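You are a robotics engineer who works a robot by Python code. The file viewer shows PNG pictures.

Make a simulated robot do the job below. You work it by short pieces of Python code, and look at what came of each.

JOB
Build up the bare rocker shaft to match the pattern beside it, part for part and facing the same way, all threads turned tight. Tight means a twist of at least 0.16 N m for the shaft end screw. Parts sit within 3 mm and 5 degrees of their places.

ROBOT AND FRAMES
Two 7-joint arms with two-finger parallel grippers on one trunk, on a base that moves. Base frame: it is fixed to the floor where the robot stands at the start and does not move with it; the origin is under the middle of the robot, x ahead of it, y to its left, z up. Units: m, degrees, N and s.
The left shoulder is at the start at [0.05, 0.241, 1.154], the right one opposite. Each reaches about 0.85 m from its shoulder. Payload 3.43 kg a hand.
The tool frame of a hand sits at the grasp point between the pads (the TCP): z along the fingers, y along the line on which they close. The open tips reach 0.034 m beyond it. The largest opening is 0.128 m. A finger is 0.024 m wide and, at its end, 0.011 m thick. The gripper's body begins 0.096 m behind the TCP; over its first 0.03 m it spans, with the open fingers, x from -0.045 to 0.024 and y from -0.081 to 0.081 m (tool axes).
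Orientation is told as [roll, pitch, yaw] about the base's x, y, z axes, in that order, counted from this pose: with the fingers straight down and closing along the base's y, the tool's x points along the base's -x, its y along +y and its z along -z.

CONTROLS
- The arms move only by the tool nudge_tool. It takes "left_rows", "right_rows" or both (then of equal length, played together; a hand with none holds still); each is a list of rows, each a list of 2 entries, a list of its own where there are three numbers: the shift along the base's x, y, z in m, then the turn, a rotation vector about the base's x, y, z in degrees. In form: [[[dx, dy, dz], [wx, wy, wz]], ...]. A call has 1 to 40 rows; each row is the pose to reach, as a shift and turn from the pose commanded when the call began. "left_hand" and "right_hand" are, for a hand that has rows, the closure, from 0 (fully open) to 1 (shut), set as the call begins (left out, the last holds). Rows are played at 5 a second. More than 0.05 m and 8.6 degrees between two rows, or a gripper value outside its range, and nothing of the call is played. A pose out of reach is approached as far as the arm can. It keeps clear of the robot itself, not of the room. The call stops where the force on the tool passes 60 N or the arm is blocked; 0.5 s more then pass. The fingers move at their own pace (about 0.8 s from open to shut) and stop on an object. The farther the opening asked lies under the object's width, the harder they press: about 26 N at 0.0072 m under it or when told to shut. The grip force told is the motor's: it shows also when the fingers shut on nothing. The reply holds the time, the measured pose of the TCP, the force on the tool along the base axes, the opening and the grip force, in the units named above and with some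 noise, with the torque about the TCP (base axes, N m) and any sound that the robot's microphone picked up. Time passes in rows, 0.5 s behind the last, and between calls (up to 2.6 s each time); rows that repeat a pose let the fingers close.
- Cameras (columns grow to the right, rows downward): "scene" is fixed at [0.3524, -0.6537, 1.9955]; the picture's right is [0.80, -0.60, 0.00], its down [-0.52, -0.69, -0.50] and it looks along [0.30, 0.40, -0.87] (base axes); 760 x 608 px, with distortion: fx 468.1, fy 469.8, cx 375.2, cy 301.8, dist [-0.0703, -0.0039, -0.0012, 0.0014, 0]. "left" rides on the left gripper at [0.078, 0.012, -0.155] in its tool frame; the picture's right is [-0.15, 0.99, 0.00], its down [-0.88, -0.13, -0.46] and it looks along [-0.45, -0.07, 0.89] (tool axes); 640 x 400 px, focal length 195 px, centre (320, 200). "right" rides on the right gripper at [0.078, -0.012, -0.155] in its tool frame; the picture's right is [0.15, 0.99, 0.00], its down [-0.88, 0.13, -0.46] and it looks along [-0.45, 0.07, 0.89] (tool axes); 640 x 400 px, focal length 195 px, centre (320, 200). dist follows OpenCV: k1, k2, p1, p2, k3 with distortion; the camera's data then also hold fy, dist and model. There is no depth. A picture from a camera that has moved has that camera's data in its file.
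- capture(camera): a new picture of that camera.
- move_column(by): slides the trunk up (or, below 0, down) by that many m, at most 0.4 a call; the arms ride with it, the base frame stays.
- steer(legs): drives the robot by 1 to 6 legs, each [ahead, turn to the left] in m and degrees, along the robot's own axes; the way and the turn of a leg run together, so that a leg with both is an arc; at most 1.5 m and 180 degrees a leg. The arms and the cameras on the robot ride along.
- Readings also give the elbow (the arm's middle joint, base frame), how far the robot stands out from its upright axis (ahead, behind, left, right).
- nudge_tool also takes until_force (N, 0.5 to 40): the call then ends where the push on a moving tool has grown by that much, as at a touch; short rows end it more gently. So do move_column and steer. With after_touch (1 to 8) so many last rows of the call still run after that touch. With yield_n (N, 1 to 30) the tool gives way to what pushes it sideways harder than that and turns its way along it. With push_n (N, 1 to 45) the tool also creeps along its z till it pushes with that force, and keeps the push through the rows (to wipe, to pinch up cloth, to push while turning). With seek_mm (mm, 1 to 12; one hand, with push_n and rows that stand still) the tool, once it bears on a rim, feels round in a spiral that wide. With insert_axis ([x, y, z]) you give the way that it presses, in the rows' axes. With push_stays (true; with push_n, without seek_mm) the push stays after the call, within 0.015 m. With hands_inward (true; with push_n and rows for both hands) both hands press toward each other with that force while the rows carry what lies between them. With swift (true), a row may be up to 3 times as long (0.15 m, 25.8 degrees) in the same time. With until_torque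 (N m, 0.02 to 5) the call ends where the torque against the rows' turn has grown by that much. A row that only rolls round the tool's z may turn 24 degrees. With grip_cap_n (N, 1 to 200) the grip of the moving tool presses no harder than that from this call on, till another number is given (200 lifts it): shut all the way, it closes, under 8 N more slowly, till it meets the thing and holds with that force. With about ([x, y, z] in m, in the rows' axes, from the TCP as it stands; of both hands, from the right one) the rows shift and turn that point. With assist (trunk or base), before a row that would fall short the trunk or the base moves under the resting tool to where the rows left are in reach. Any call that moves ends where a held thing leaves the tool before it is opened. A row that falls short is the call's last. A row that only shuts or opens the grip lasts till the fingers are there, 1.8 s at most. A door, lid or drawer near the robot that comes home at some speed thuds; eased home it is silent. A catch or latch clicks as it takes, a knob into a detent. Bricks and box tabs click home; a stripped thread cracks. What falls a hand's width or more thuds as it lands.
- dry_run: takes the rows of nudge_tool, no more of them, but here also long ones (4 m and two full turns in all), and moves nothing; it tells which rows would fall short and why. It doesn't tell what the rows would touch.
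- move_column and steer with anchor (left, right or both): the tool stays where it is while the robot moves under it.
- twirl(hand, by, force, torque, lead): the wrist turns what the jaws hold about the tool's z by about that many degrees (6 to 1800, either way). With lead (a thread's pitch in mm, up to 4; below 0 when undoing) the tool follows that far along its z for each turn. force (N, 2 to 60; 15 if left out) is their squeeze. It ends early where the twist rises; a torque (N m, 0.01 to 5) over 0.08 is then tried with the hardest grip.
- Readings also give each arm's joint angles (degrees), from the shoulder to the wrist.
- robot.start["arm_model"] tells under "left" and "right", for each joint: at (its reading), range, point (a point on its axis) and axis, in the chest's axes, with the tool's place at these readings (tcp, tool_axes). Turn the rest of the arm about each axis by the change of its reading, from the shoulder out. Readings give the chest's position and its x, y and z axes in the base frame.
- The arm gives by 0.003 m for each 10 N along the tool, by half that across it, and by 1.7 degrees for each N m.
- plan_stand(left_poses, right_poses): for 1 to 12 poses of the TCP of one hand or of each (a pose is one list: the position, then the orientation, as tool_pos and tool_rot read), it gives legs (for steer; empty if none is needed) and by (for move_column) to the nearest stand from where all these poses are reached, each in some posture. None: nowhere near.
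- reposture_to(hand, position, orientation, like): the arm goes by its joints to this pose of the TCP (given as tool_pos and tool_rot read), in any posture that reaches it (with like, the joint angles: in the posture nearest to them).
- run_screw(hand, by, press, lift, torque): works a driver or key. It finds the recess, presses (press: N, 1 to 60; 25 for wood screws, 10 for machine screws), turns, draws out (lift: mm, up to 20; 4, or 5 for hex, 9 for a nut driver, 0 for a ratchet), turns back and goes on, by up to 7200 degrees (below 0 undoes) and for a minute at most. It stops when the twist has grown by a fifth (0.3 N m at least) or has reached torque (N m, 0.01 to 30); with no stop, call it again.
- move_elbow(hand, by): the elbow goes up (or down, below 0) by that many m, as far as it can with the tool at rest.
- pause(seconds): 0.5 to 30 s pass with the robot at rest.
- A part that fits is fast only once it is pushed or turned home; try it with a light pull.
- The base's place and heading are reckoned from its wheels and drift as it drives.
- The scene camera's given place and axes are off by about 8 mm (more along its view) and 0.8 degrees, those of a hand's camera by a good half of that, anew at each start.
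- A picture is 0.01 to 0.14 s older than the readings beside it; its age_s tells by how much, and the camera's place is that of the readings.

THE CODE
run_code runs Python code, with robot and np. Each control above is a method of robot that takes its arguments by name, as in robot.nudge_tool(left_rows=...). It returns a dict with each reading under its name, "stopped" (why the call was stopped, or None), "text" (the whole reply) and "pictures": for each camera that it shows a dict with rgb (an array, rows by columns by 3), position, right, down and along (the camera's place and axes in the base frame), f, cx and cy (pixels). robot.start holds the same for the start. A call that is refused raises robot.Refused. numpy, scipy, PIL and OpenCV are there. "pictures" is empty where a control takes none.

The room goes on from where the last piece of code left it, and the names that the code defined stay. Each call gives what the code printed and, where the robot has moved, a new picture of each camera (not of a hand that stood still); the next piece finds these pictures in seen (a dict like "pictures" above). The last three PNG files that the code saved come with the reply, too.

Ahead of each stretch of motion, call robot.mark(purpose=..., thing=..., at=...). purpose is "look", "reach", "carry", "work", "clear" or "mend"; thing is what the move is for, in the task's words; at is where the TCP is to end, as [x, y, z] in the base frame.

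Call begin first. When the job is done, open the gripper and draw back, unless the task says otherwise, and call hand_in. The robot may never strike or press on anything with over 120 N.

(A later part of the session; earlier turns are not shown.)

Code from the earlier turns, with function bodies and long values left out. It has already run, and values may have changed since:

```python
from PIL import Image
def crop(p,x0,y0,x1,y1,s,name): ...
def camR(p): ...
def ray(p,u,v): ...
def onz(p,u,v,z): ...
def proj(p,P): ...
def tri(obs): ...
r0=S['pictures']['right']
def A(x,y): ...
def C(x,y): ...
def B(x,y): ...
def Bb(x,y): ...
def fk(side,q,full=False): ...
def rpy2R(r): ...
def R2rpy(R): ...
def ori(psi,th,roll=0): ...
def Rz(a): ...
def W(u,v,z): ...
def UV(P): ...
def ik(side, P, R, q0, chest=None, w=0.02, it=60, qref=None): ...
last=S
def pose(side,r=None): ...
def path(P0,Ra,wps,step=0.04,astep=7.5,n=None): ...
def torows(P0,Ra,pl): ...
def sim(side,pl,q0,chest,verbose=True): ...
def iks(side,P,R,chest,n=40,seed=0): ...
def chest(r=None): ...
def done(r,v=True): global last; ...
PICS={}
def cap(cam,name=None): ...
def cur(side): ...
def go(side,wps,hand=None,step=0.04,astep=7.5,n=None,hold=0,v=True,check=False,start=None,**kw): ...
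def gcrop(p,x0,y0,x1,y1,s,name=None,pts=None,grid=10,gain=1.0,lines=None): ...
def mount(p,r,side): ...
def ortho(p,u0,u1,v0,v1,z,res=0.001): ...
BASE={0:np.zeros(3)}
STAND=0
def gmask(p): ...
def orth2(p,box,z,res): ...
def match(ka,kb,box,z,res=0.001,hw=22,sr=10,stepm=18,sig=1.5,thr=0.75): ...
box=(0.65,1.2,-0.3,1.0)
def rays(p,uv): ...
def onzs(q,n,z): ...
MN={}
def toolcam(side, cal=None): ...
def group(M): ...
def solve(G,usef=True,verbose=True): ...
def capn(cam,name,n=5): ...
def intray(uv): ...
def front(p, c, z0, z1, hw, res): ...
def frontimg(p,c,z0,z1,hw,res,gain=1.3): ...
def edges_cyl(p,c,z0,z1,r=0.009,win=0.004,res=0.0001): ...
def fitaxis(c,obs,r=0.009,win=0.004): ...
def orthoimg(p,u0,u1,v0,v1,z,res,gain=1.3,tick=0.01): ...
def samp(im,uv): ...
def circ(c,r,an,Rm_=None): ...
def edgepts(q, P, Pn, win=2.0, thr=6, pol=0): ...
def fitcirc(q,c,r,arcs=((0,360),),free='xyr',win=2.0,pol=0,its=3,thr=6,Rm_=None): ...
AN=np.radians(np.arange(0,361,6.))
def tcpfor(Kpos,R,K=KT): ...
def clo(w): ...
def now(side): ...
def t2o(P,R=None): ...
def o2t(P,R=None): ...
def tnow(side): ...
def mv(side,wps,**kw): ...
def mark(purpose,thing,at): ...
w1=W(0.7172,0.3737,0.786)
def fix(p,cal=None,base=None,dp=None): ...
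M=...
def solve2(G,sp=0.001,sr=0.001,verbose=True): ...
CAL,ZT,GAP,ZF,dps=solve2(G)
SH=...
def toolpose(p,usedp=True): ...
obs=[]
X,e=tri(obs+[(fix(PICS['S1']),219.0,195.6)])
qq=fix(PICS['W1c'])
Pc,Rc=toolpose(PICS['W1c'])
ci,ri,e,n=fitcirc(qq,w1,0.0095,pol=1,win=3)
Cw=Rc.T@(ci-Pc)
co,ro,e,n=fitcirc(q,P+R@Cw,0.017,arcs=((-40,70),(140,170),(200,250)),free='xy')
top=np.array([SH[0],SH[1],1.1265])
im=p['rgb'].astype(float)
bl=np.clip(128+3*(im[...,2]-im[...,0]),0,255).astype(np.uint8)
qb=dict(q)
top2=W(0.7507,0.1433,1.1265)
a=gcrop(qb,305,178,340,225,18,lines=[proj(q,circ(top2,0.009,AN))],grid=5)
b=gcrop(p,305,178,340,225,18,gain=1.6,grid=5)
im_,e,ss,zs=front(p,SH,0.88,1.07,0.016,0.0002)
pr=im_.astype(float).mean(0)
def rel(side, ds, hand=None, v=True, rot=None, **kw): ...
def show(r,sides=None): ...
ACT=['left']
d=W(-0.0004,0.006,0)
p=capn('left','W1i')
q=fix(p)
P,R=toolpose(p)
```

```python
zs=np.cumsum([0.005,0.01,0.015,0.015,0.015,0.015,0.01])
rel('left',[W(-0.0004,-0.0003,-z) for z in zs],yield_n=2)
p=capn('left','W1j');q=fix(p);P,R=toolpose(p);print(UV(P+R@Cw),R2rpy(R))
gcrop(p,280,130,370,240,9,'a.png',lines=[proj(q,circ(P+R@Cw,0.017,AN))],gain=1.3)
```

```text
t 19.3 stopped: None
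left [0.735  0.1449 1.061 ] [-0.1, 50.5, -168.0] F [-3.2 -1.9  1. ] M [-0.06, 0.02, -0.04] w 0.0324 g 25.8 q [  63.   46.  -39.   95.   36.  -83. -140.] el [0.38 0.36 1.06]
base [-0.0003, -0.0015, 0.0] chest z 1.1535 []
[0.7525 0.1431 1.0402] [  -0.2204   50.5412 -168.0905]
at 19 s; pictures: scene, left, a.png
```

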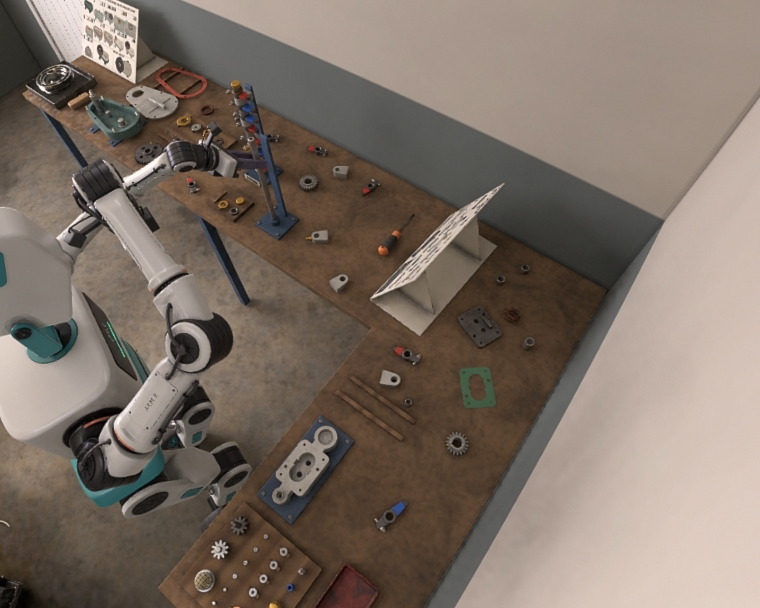

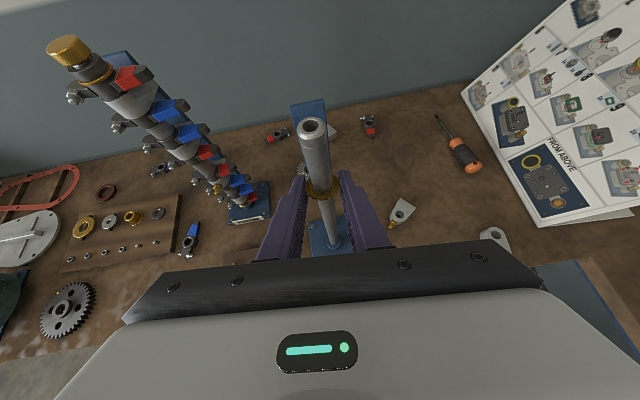

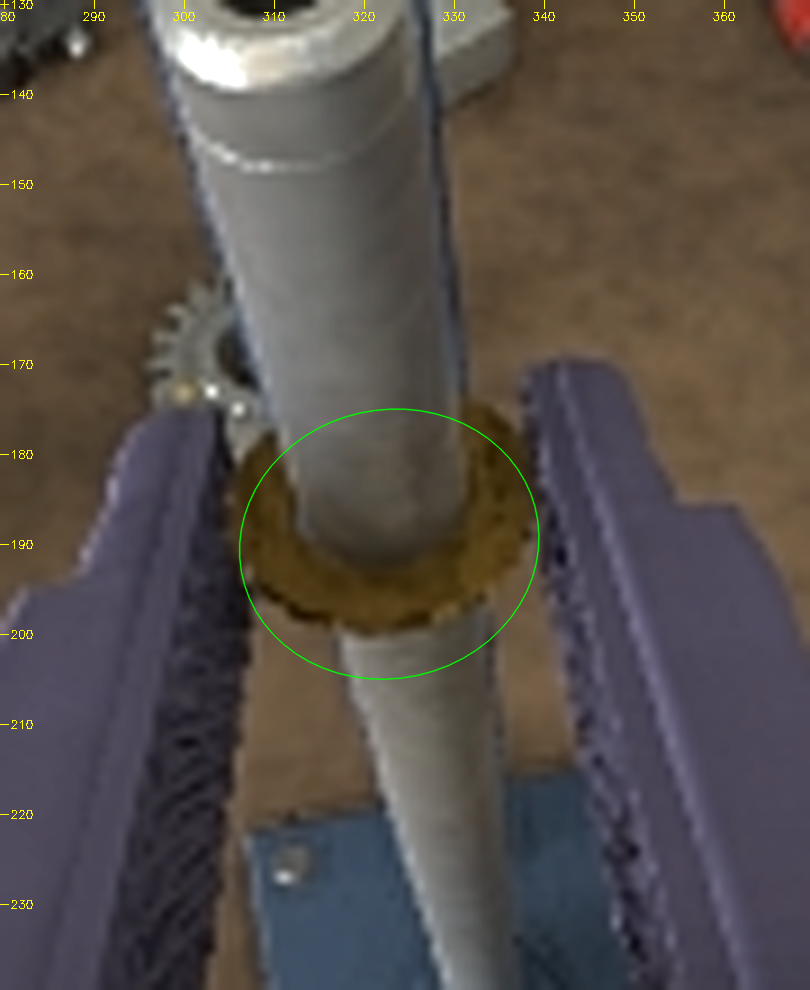

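```python
def fittop(q,guess,r=0.0054):
    return fitcirc(q,guess,r,pol=1,win=2.5,free='xyr')
for k,uv in(('W1i',(323.3,188.3)),('W1j',(309.5,125.3))):
    qq=fix(PICS[k]);c_,r_,e,n=fittop(qq,onz(qq,*uv,1.1285));print(k,UV(c_),r_,e,n)
axis=c_
e_,off,rr=edges_cyl(p,axis,0.90,1.0,0.009,0.002);print(off,rr)
gcrop(p,295,165,350,210,20,'a.png',gain=2.0,grid=5,lines=[proj(q,circ([axis[0],axis[1],z],0.017,AN)) for z in(1.0402,1.05)])
gcrop(p,280,90,345,160,14,'b.png',gain=1.0,grid=5,lines=[proj(q,circ(axis,r_,AN))])
print(last['text'])
```

```text
W1i [0.7514 0.1432 1.1285] 0.004900358437682436 0.11517436535095955 71
W1j [0.7518 0.1424 1.1285] 0.004817745348731146 0.09967401694787817 72
9.999999999990919e-05 0.00979999999999994
time_s: 19.3
left_tool_pos: [0.6593, 0.3558, 1.061]
left_tool_rot: [-0.1, 50.5, -168.0]
left_contact_force: [-2.5, -2.8, 1.0]
left_moment: [-0.06, 0.02, -0.04]
left_grip_width: 0.0324
left_gripper_force: 25.8
left_joint angles: [62.6, 45.7, -39.0, 95.0, 36.1, -82.9, -140.2]
left_elbow: [0.2572, 0.4553, 1.0632]
right_tool_pos: [0.3028, 0.0321, 1.233]
right_tool_rot: [0.0, 0.0, 0.0]
right_contact_force: [0.7, -0.3, -0.5]
right_moment: [-0.01, 0.03, 0.0]
right_grip_width: 0.1278
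right_gripper_force: 0.0
right_joint angles: [123.5, 2.3, -66.8, 81.6, -56.9, 115.2, -86.1]
right_elbow: [0.3041, -0.2374, 1.3312]
left joints allow a turn about the tool's z of: [40.0, -290.0]
trunk travel left (down, up): [-0.325, 0.076]
robot x, y, heading: [-0.0003, -0.0015, 0.0]
stands out: [0.697, 0.28, 0.528, 0.301]
chest position: [0.0005, 0.0, 1.1535]
chest axes: [[1.0, 0.0, 0.0005], [0.0, 1.0, 0.0004], [-0.0005, -0.0004, 1.0]]
at 19 s; pictures: a.png, b.png
```

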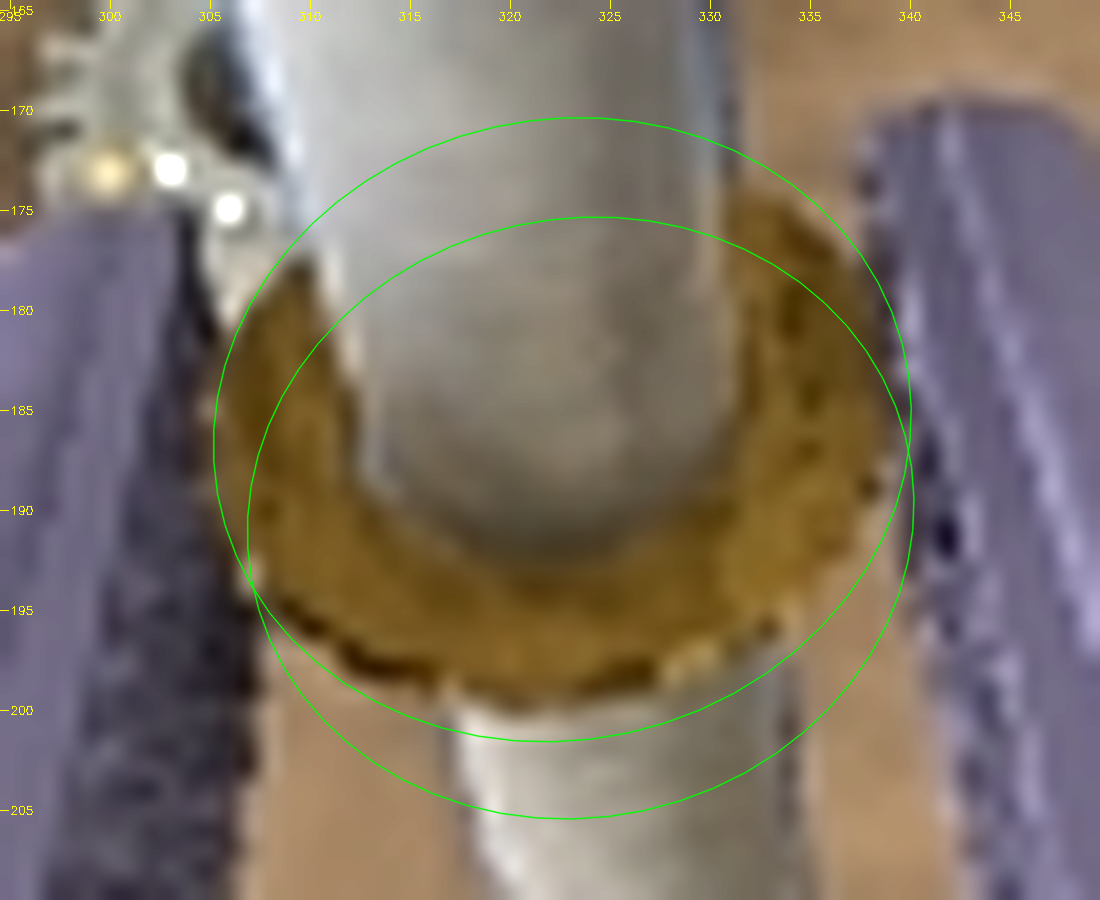

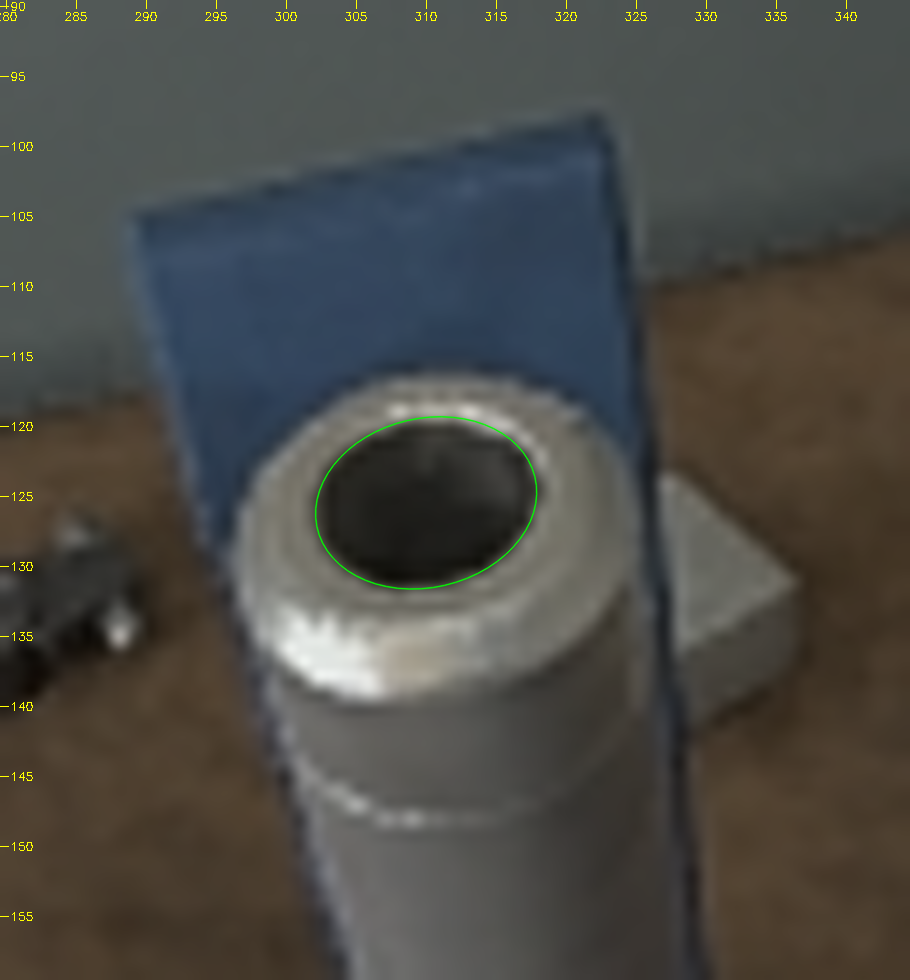

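```python
zs=np.cumsum([0.001,0.006,0.012,0.018,0.02,0.02,0.02,0.015,0.008])
rel('left',[W(-0.0011,-0.0006,-z) for z in zs],yield_n=1.5)
p=capn('left','W1k');q=fix(p);P,R=toolpose(p);print(UV(P+R@Cw),R2rpy(R))
gcrop(p,285,150,360,225,12,'a.png',lines=[proj(q,circ(P+R@Cw+[0,0,dz],0.017,AN)) for dz in(0.01,)],gain=1.6)
```

```text
t 21.5 stopped: None
left [0.7357 0.145  0.9402] [-0.3, 50.7, -168.1] F [-5.4 -3.   1.6] M [-0.06, 0.03, -0.02] w 0.0324 g 26.0 q [  49.   47.  -43.   95.   28.  -69. -133.] el [0.35 0.37 1.02]
base [-0.0003, -0.0015, 0.0] chest z 1.1529 []
[0.7524 0.143  0.9214] [  -0.3466   50.5005 -168.026 ]
at 22 s; pictures: scene, left, a.png
```

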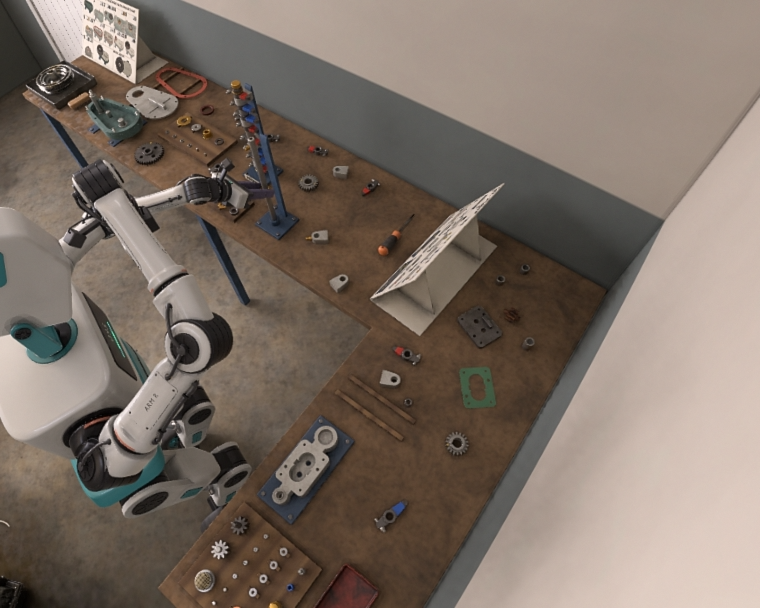

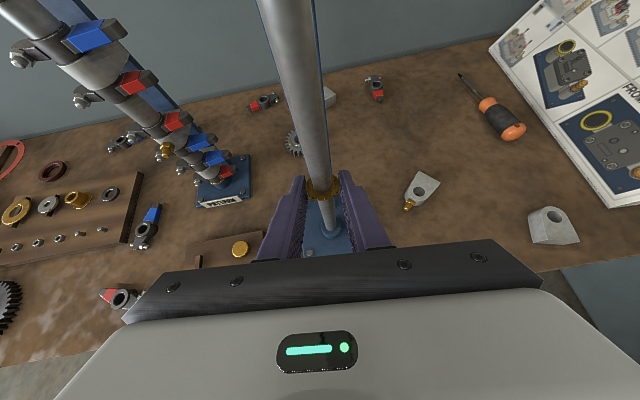

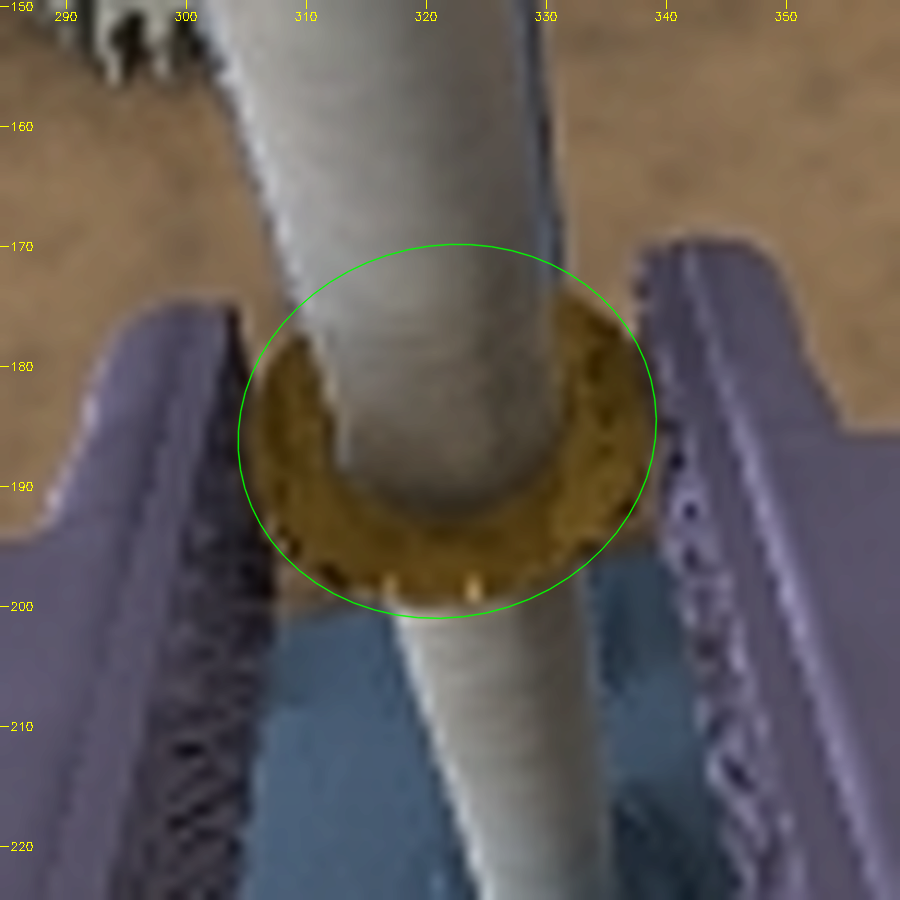

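```python
zs=np.cumsum([0.006,0.014,0.02,0.02,0.02,0.02,0.012,0.006])
rel('left',[W(-0.0015,-0.0008,-z) for z in zs])
p=capn('left','W1l');q=fix(p);P,R=toolpose(p);print(UV(P+R@Cw),R2rpy(R))
gcrop(p,285,150,360,225,12,'a.png',lines=[proj(q,circ(P+R@Cw+[0,0,dz],0.017,AN)) for dz in(0.01,)],gain=1.6)
```

```text
t 23.5 stopped: None
left [0.7348 0.1448 0.8217] [-0.4, 50.6, -167.9] F [-2.3 -0.4  0.4] M [-0.04, -0.02, 0.0] w 0.0324 g 25.8 q [  39.   44.  -47.   86.   17.  -55. -127.] el [0.33 0.36 0.98]
base [-0.0003, -0.0015, 0.0] chest z 1.1529 []
[0.7523 0.1428 0.8029] [  -0.5012   50.5855 -167.9538]
at 23 s; pictures: scene, left, a.png
```

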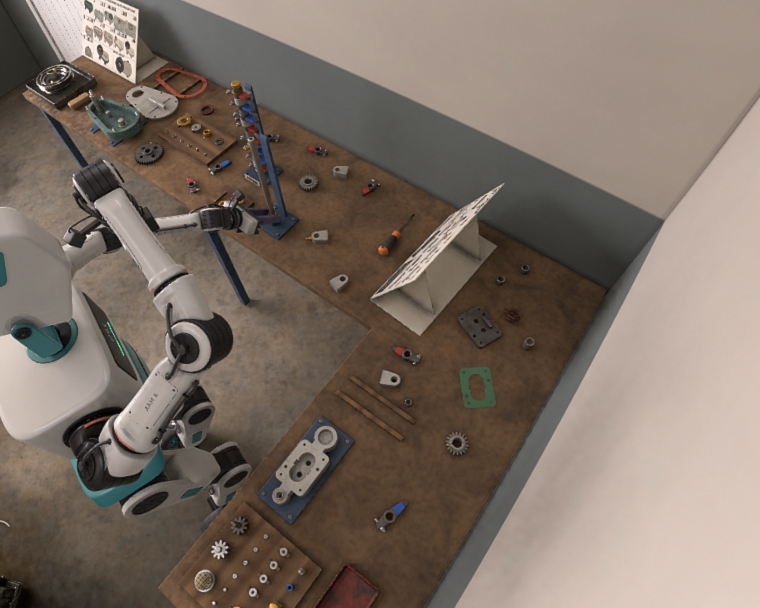

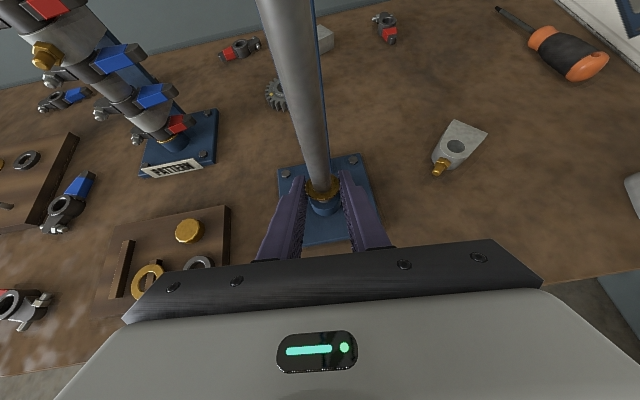

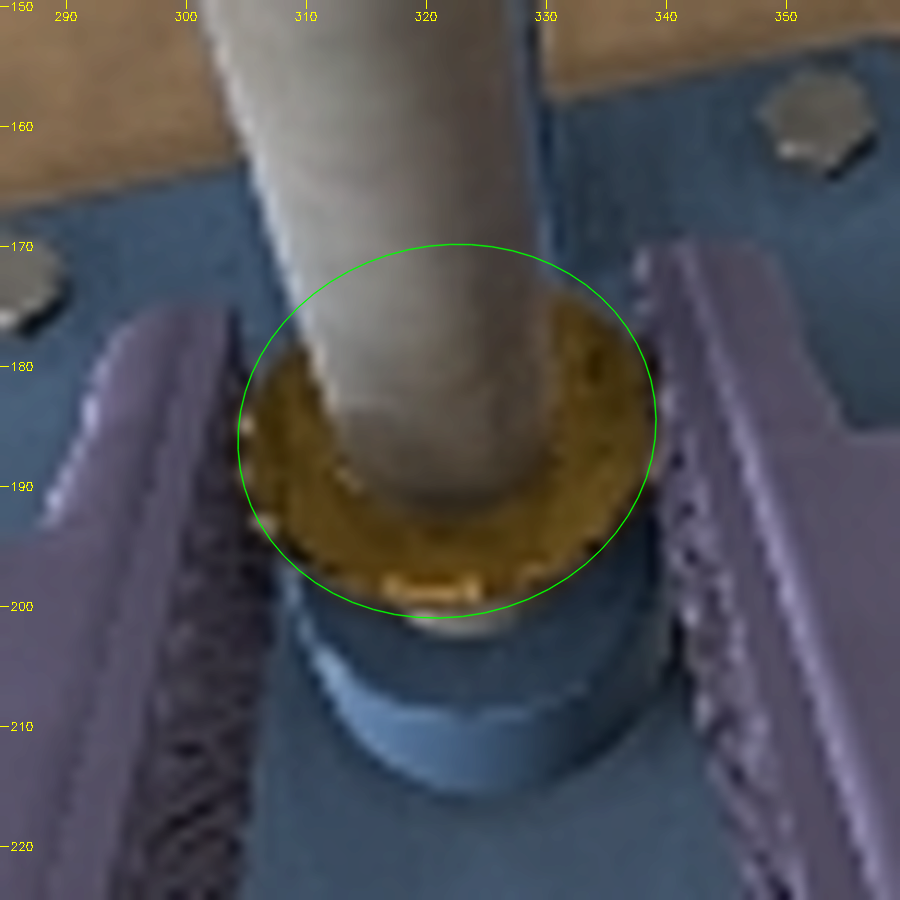

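```python
for z in(0.783,0.785,0.787):
    c_,r_,e,n=fitcirc(q,[*(P+R@Cw)[:2],z],0.017,arcs=((150,250),),free='r',win=1.5);print(z,r_,e,n)
rel('left',[W(-0.0005,0,-z) for z in (0.005,0.01,0.015,0.02)],until_force=5)
p=capn('left','W1m');q=fix(p);P,R=toolpose(p);print(UV(P+R@Cw),R2rpy(R))
gcrop(p,285,150,360,225,12,'a.png',gain=1.6)
```

```text
0.783 0.014549187539255534 0.4463632496496168 18
0.785 0.015023901602584273 0.4500128235857044 20
0.787 0.015538980852091027 0.350103801570563 20
t 24.5 stopped: stopped in row 3 (left hand): the force on the tool changed by as much as was asked; the commanded pose now lies on the row's line, as far along as the tool got
left [0.7345 0.145  0.8215] [-0.4, 50.8, -167.7] F [-0.8  0.6  2.3] M [0.0, -0.03, 0.0] w 0.0324 g 26.2 q [  39.   44.  -47.   86.   17.  -54. -126.] el [0.33 0.36 0.98]
base [-0.0003, -0.0015, 0.0] chest z 1.1528 []
[0.7518 0.1443 0.7994] [  -0.4579   50.6757 -167.9126]
at 25 s; pictures: scene, a.png
```

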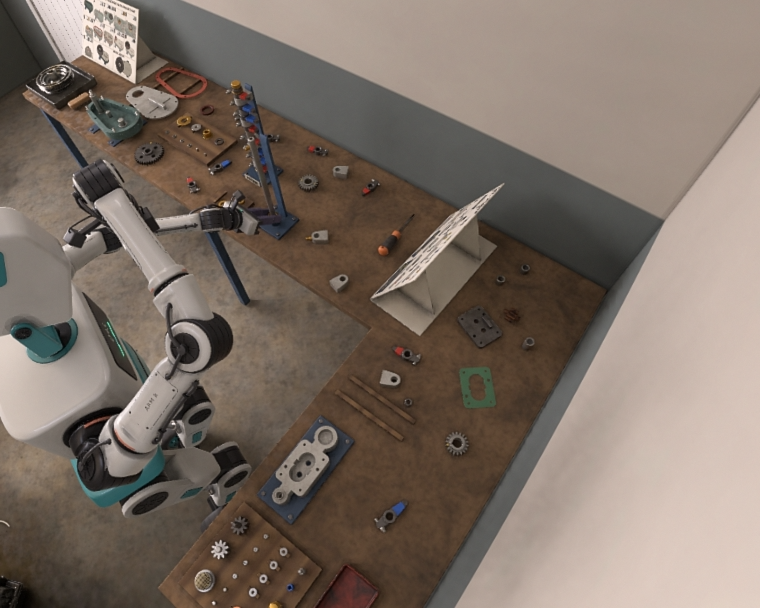

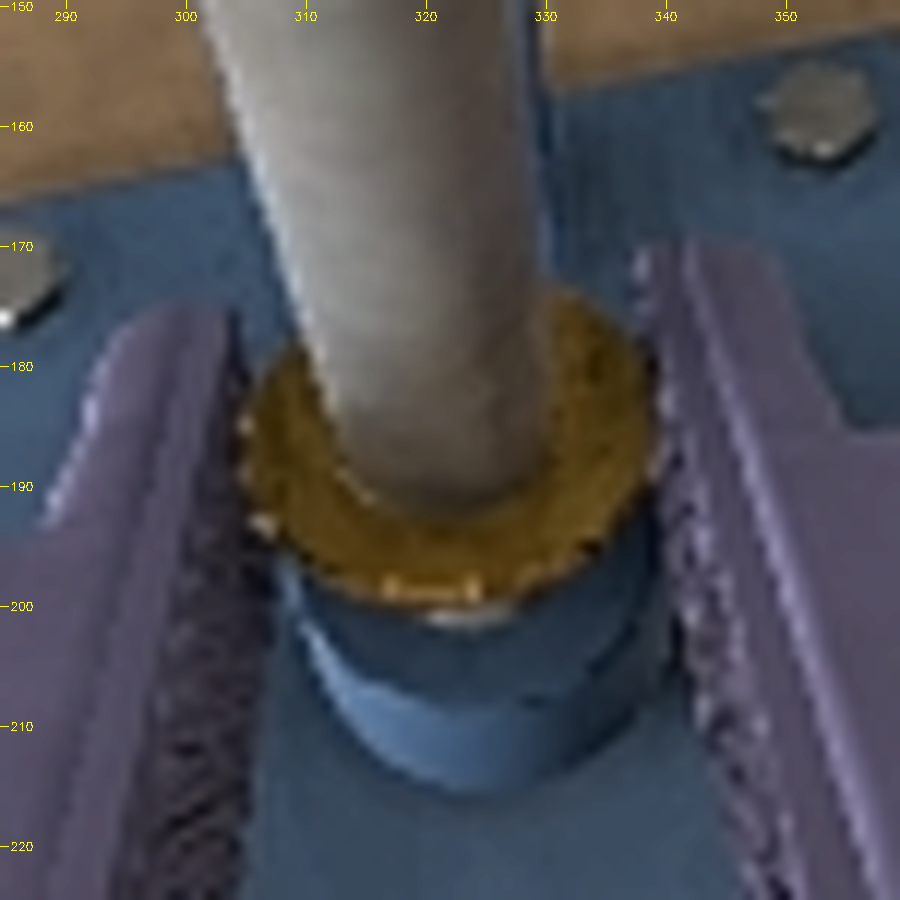

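```python
bk=-np.array([R[0,2],R[1,2],0]);bk/=np.linalg.norm(bk)
mark('clear','first brass washer',P+bk*0.05+[0,0,0.04])
rel('left',[np.zeros(3),np.zeros(3),np.array([0,0,0.002]),bk*0.02+[0,0,0.015],bk*0.05+[0,0,0.04]],hand=clo(0.05))
p=capn('left','W1n');q=fix(p);P,R=toolpose(p);capn('scene','S5')
gcrop(p,270,110,380,220,9,'a.png',gain=1.5,lines=[proj(q,circ(W(0.7517,0.143,0.79),0.017,AN))])
```

```text
t 26.4 stopped: None
left [0.6855 0.1485 0.8598] [-0.4, 50.9, -167.7] F [0.3 0.2 0.1] M [-0.03, 0.02, 0.0] w 0.0504 g 0.1 q [  36.   51.  -45.  102.   18.  -64. -122.] el [0.31 0.4  0.99]
base [-0.0003, -0.0015, 0.0] chest z 1.1531 []
at 26 s; pictures: scene, left, a.png
```

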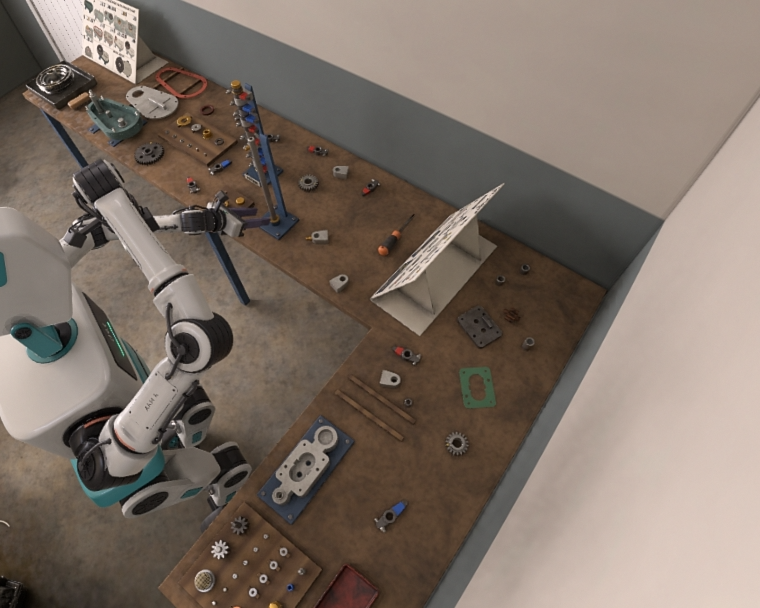

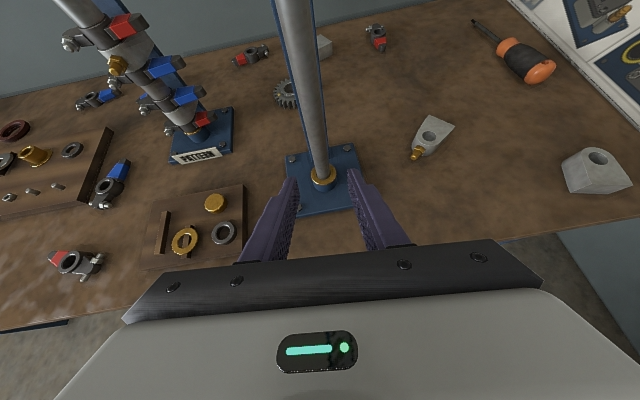

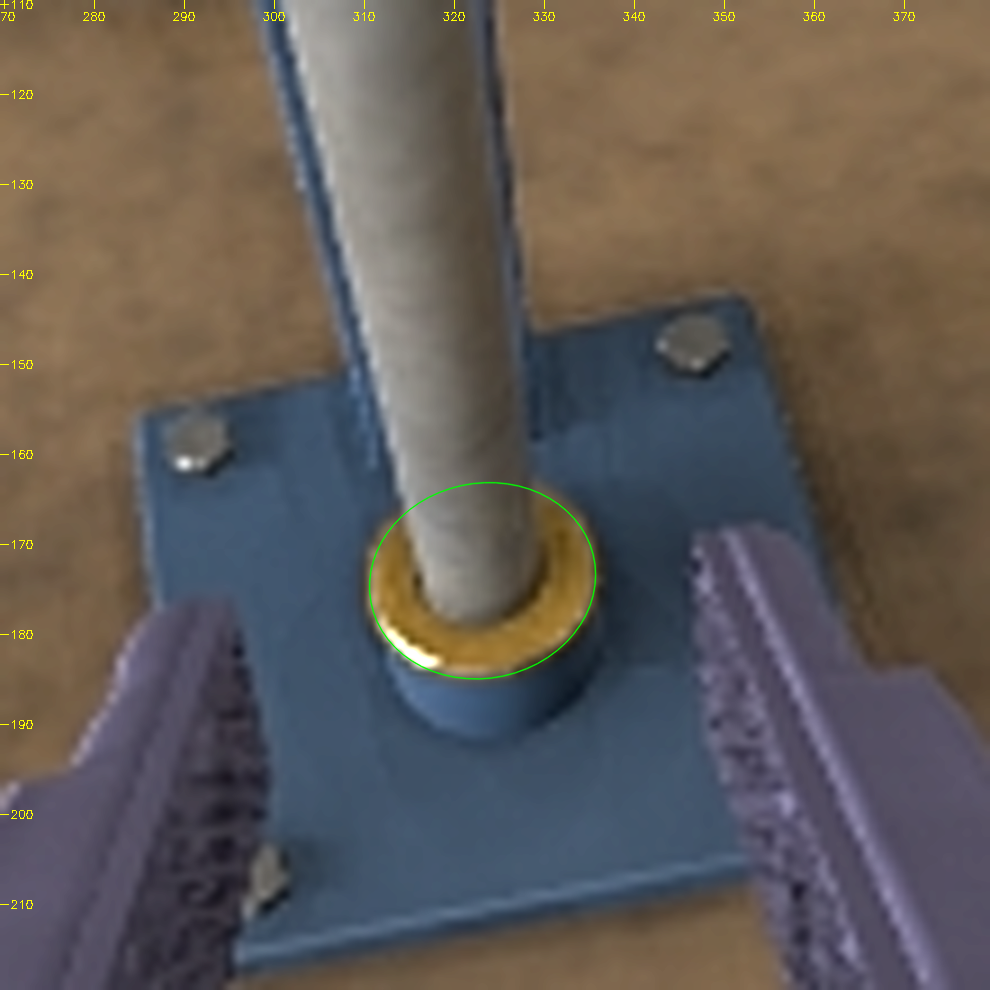

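```python
for a,b in [('W1j','W1t'),('W1k','W1j'),('W1l','W1k'),('W1n','W1l'),('W1n','L4b'),('W1k','L4b'),('W1n','W1t'),('W1k','W1h'),('W1k','S5'),('W1j','S5')]:
    if b[0]=='S': m=match(a,b,(0.3,1.2,-0.9,1.2),ZT,res=0.002,hw=16,sr=8,stepm=10,sig=2,thr=0.75)
    else: m=match(a,b,box,ZT,sr=7,stepm=26)
    M+=m
G=group(M);CAL,ZT,GAP,ZF,dps=solve2(G,verbose=False);print(CAL,ZT,GAP,ZF)
for k,d in dps.items():PICS[k]['dp']=d;print(k,np.round(d*1000,1))
def partview(k,u,v,z,h=0.065,res=0.0004): return orthoimg(PICS[k],u-h,u+h,v-h,v+h,z,res,gain=1.4)[:320,:320]
zr=ZT+0.018;zp=ZT+0.026
L=[('W1h',0.70,0.50,zr),('L4b',0.82,0.49,zr),('L4b',1.06,0.45,zr),('L4b',1.09,0.61,zr),('W1n',1.10,0.24,zr),('W1n',1.07,-0.02,zr),('S5',0.61,-0.48,zr),('S5',0.25,-0.69,zr),('W1l',0.78,-0.01,zp),('W1n',0.705,-0.18,zp),('W1t',1.07,0.11,zp),('S5',0.535,-0.495,zp)]
ims=[partview(*a) for a in L]
Image.fromarray(np.vstack([np.hstack(ims[i:i+4]) for i in(0,4,8)])).save('a.png')
Image.fromarray(orthoimg(PICS['S5'],-0.1,1.25,-0.95,0.7,ZT,0.0014,tick=0.05)).save('b.png')
```

```text
{'left': array([-0.0029,  0.0018,  0.0018,  0.0028,  0.0035, -0.0114]), 'right': array([ 0.0067,  0.0029,  0.002 , -0.0069, -0.0004,  0.0056]), 'scene': array([-0.0016,  0.0008, -0.0135, -0.0029, -0.0067,  0.0005])} 0.7600668052308774 0.0012666363674603252 0.03229374674510935
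L0 [ 0.6 -0.3 -0.3  0.2 -0.8  0.7]
L1 [ 0.4 -0.1 -0.1 -0.2 -0.2  0.2]
L2 [ 0.5  0.5 -0.7 -1.1 -0.   0.5]
L3 [ 0.2  0.   0.4 -0.3  0.5 -0.1]
L4b [-0.6  0.8  0.2  2.  -0.8 -1.2]
R0 [-1.1  0.4  0.   0.   0.1 -0. ]
W1c [ 0.3 -2.1  0.4  0.   1.8 -0.1]
W1g [-0.9 -0.8 -0.4  0.8  0.6 -0.3]
W1h [ 0.7 -0.4 -0.2  0.8  0.1  0.3]
W1j [-0.4  0.4  0.7 -1.9  0.1  0.6]
W1k [-0.5  0.4 -0.6  0.3 -1.8 -0.1]
W1l [-0.1  0.6 -1.1 -0.6 -0.5 -0.2]
W1n [0.  0.1 0.6 0.6 0.3 0. ]
W1t [ 0.7 -0.7  1.  -1.7  1.5 -0.2]
at 26 s; pictures: a.png, b.png
```

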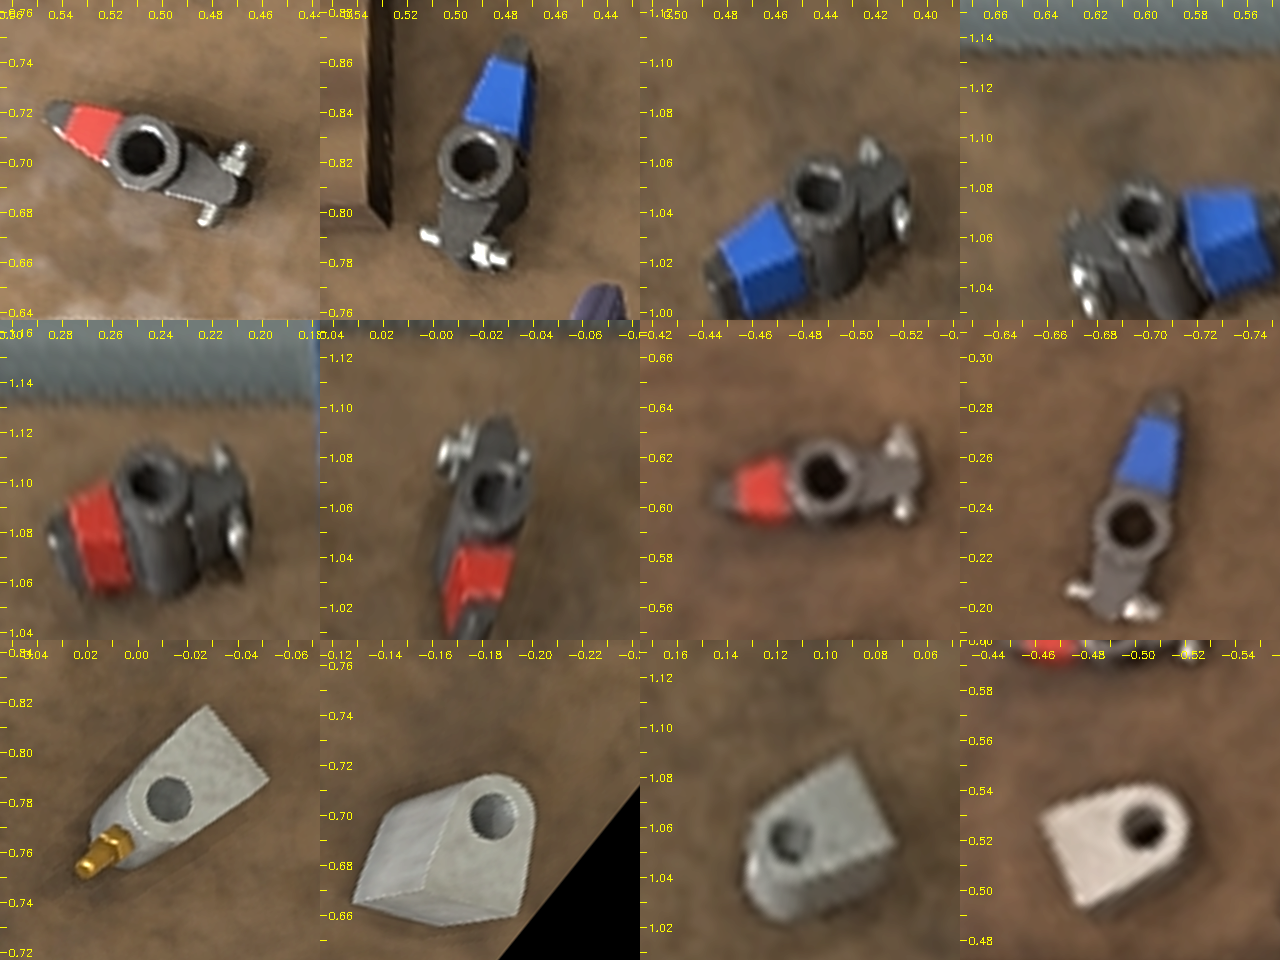

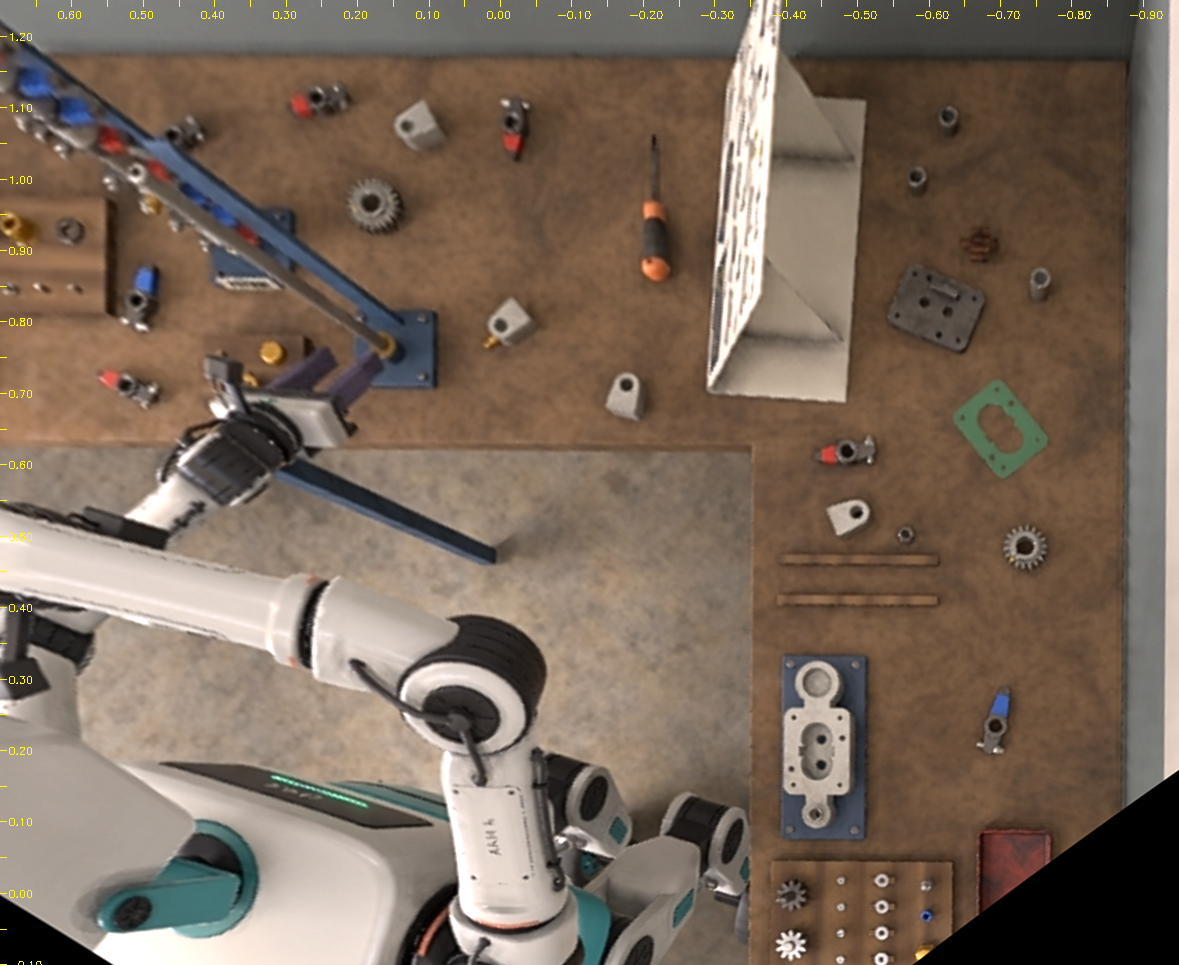

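```python
qs=fix(PICS['S5']);qr=fix(r0)
X,e=tri([(qs,503.3,183.7),(fix(PICS['W1t']),569.5,18.5)]);print('card far top',UV(X),e)
print(UV(onz(qs,371,298.5,ZT)),UV(onz(fix(PICS['W1t']),444,119,ZT)),UV(onz(fix(PICS['W1t']),501,236,ZT)))
CARDZ=X[2]
gcrop(PICS['S5'],360,175,520,345,6,'a.png',pts=proj(qs,[W(0.70,X_,CARDZ) for X_ in(-0.33,-0.36,-0.39)]))
print('knee R',tri([(qs,240,462),(qr,283,75)]),'knee L',tri([(qs,208,398),(qr,347,85)]))
print('chest led',tri([(qs,107,322),(qr,354,10)]),tri([(qs,125,357),(qr,291,0)]))
X,e=tri([(fix(PICS['L2']),307.7,33),(fix(PICS['L1']),325,59),(fix(PICS['W1j']),69,53),(fix(PICS['W1t']),164,135)]);print(UV(X),e)
PT=W(0.894,0.3435,1.0)
Image.fromarray(np.hstack([frontimg(PICS[k],PT,0.76,1.15,0.06,0.00035) for k in('L2','L3','W1k','W1n')])).save('b.png')
```

```text
card far top [ 1.105  -0.4701  1.0262] [0.0005, 0.0005]
[ 0.706  -0.2936  0.7601] [ 1.1214 -0.3255  0.7601] [ 0.7035 -0.3024  0.7601]
knee R (array([ 0.1565, -0.1405,  0.3918]), [0.0048, 0.0048]) knee L (array([0.1591, 0.1469, 0.3462]), [0.0038, 0.0038])
chest led (array([0.1462, 0.0514, 1.1311]), [0.0002, 0.0002]) (array([ 0.1351, -0.018 ,  1.0844]), [0.0019, 0.0019])
[0.8914 0.3421 1.134 ] [0.0005, 0.0006, 0.0004, 0.0005]
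at 26 s; pictures: a.png, b.png
```

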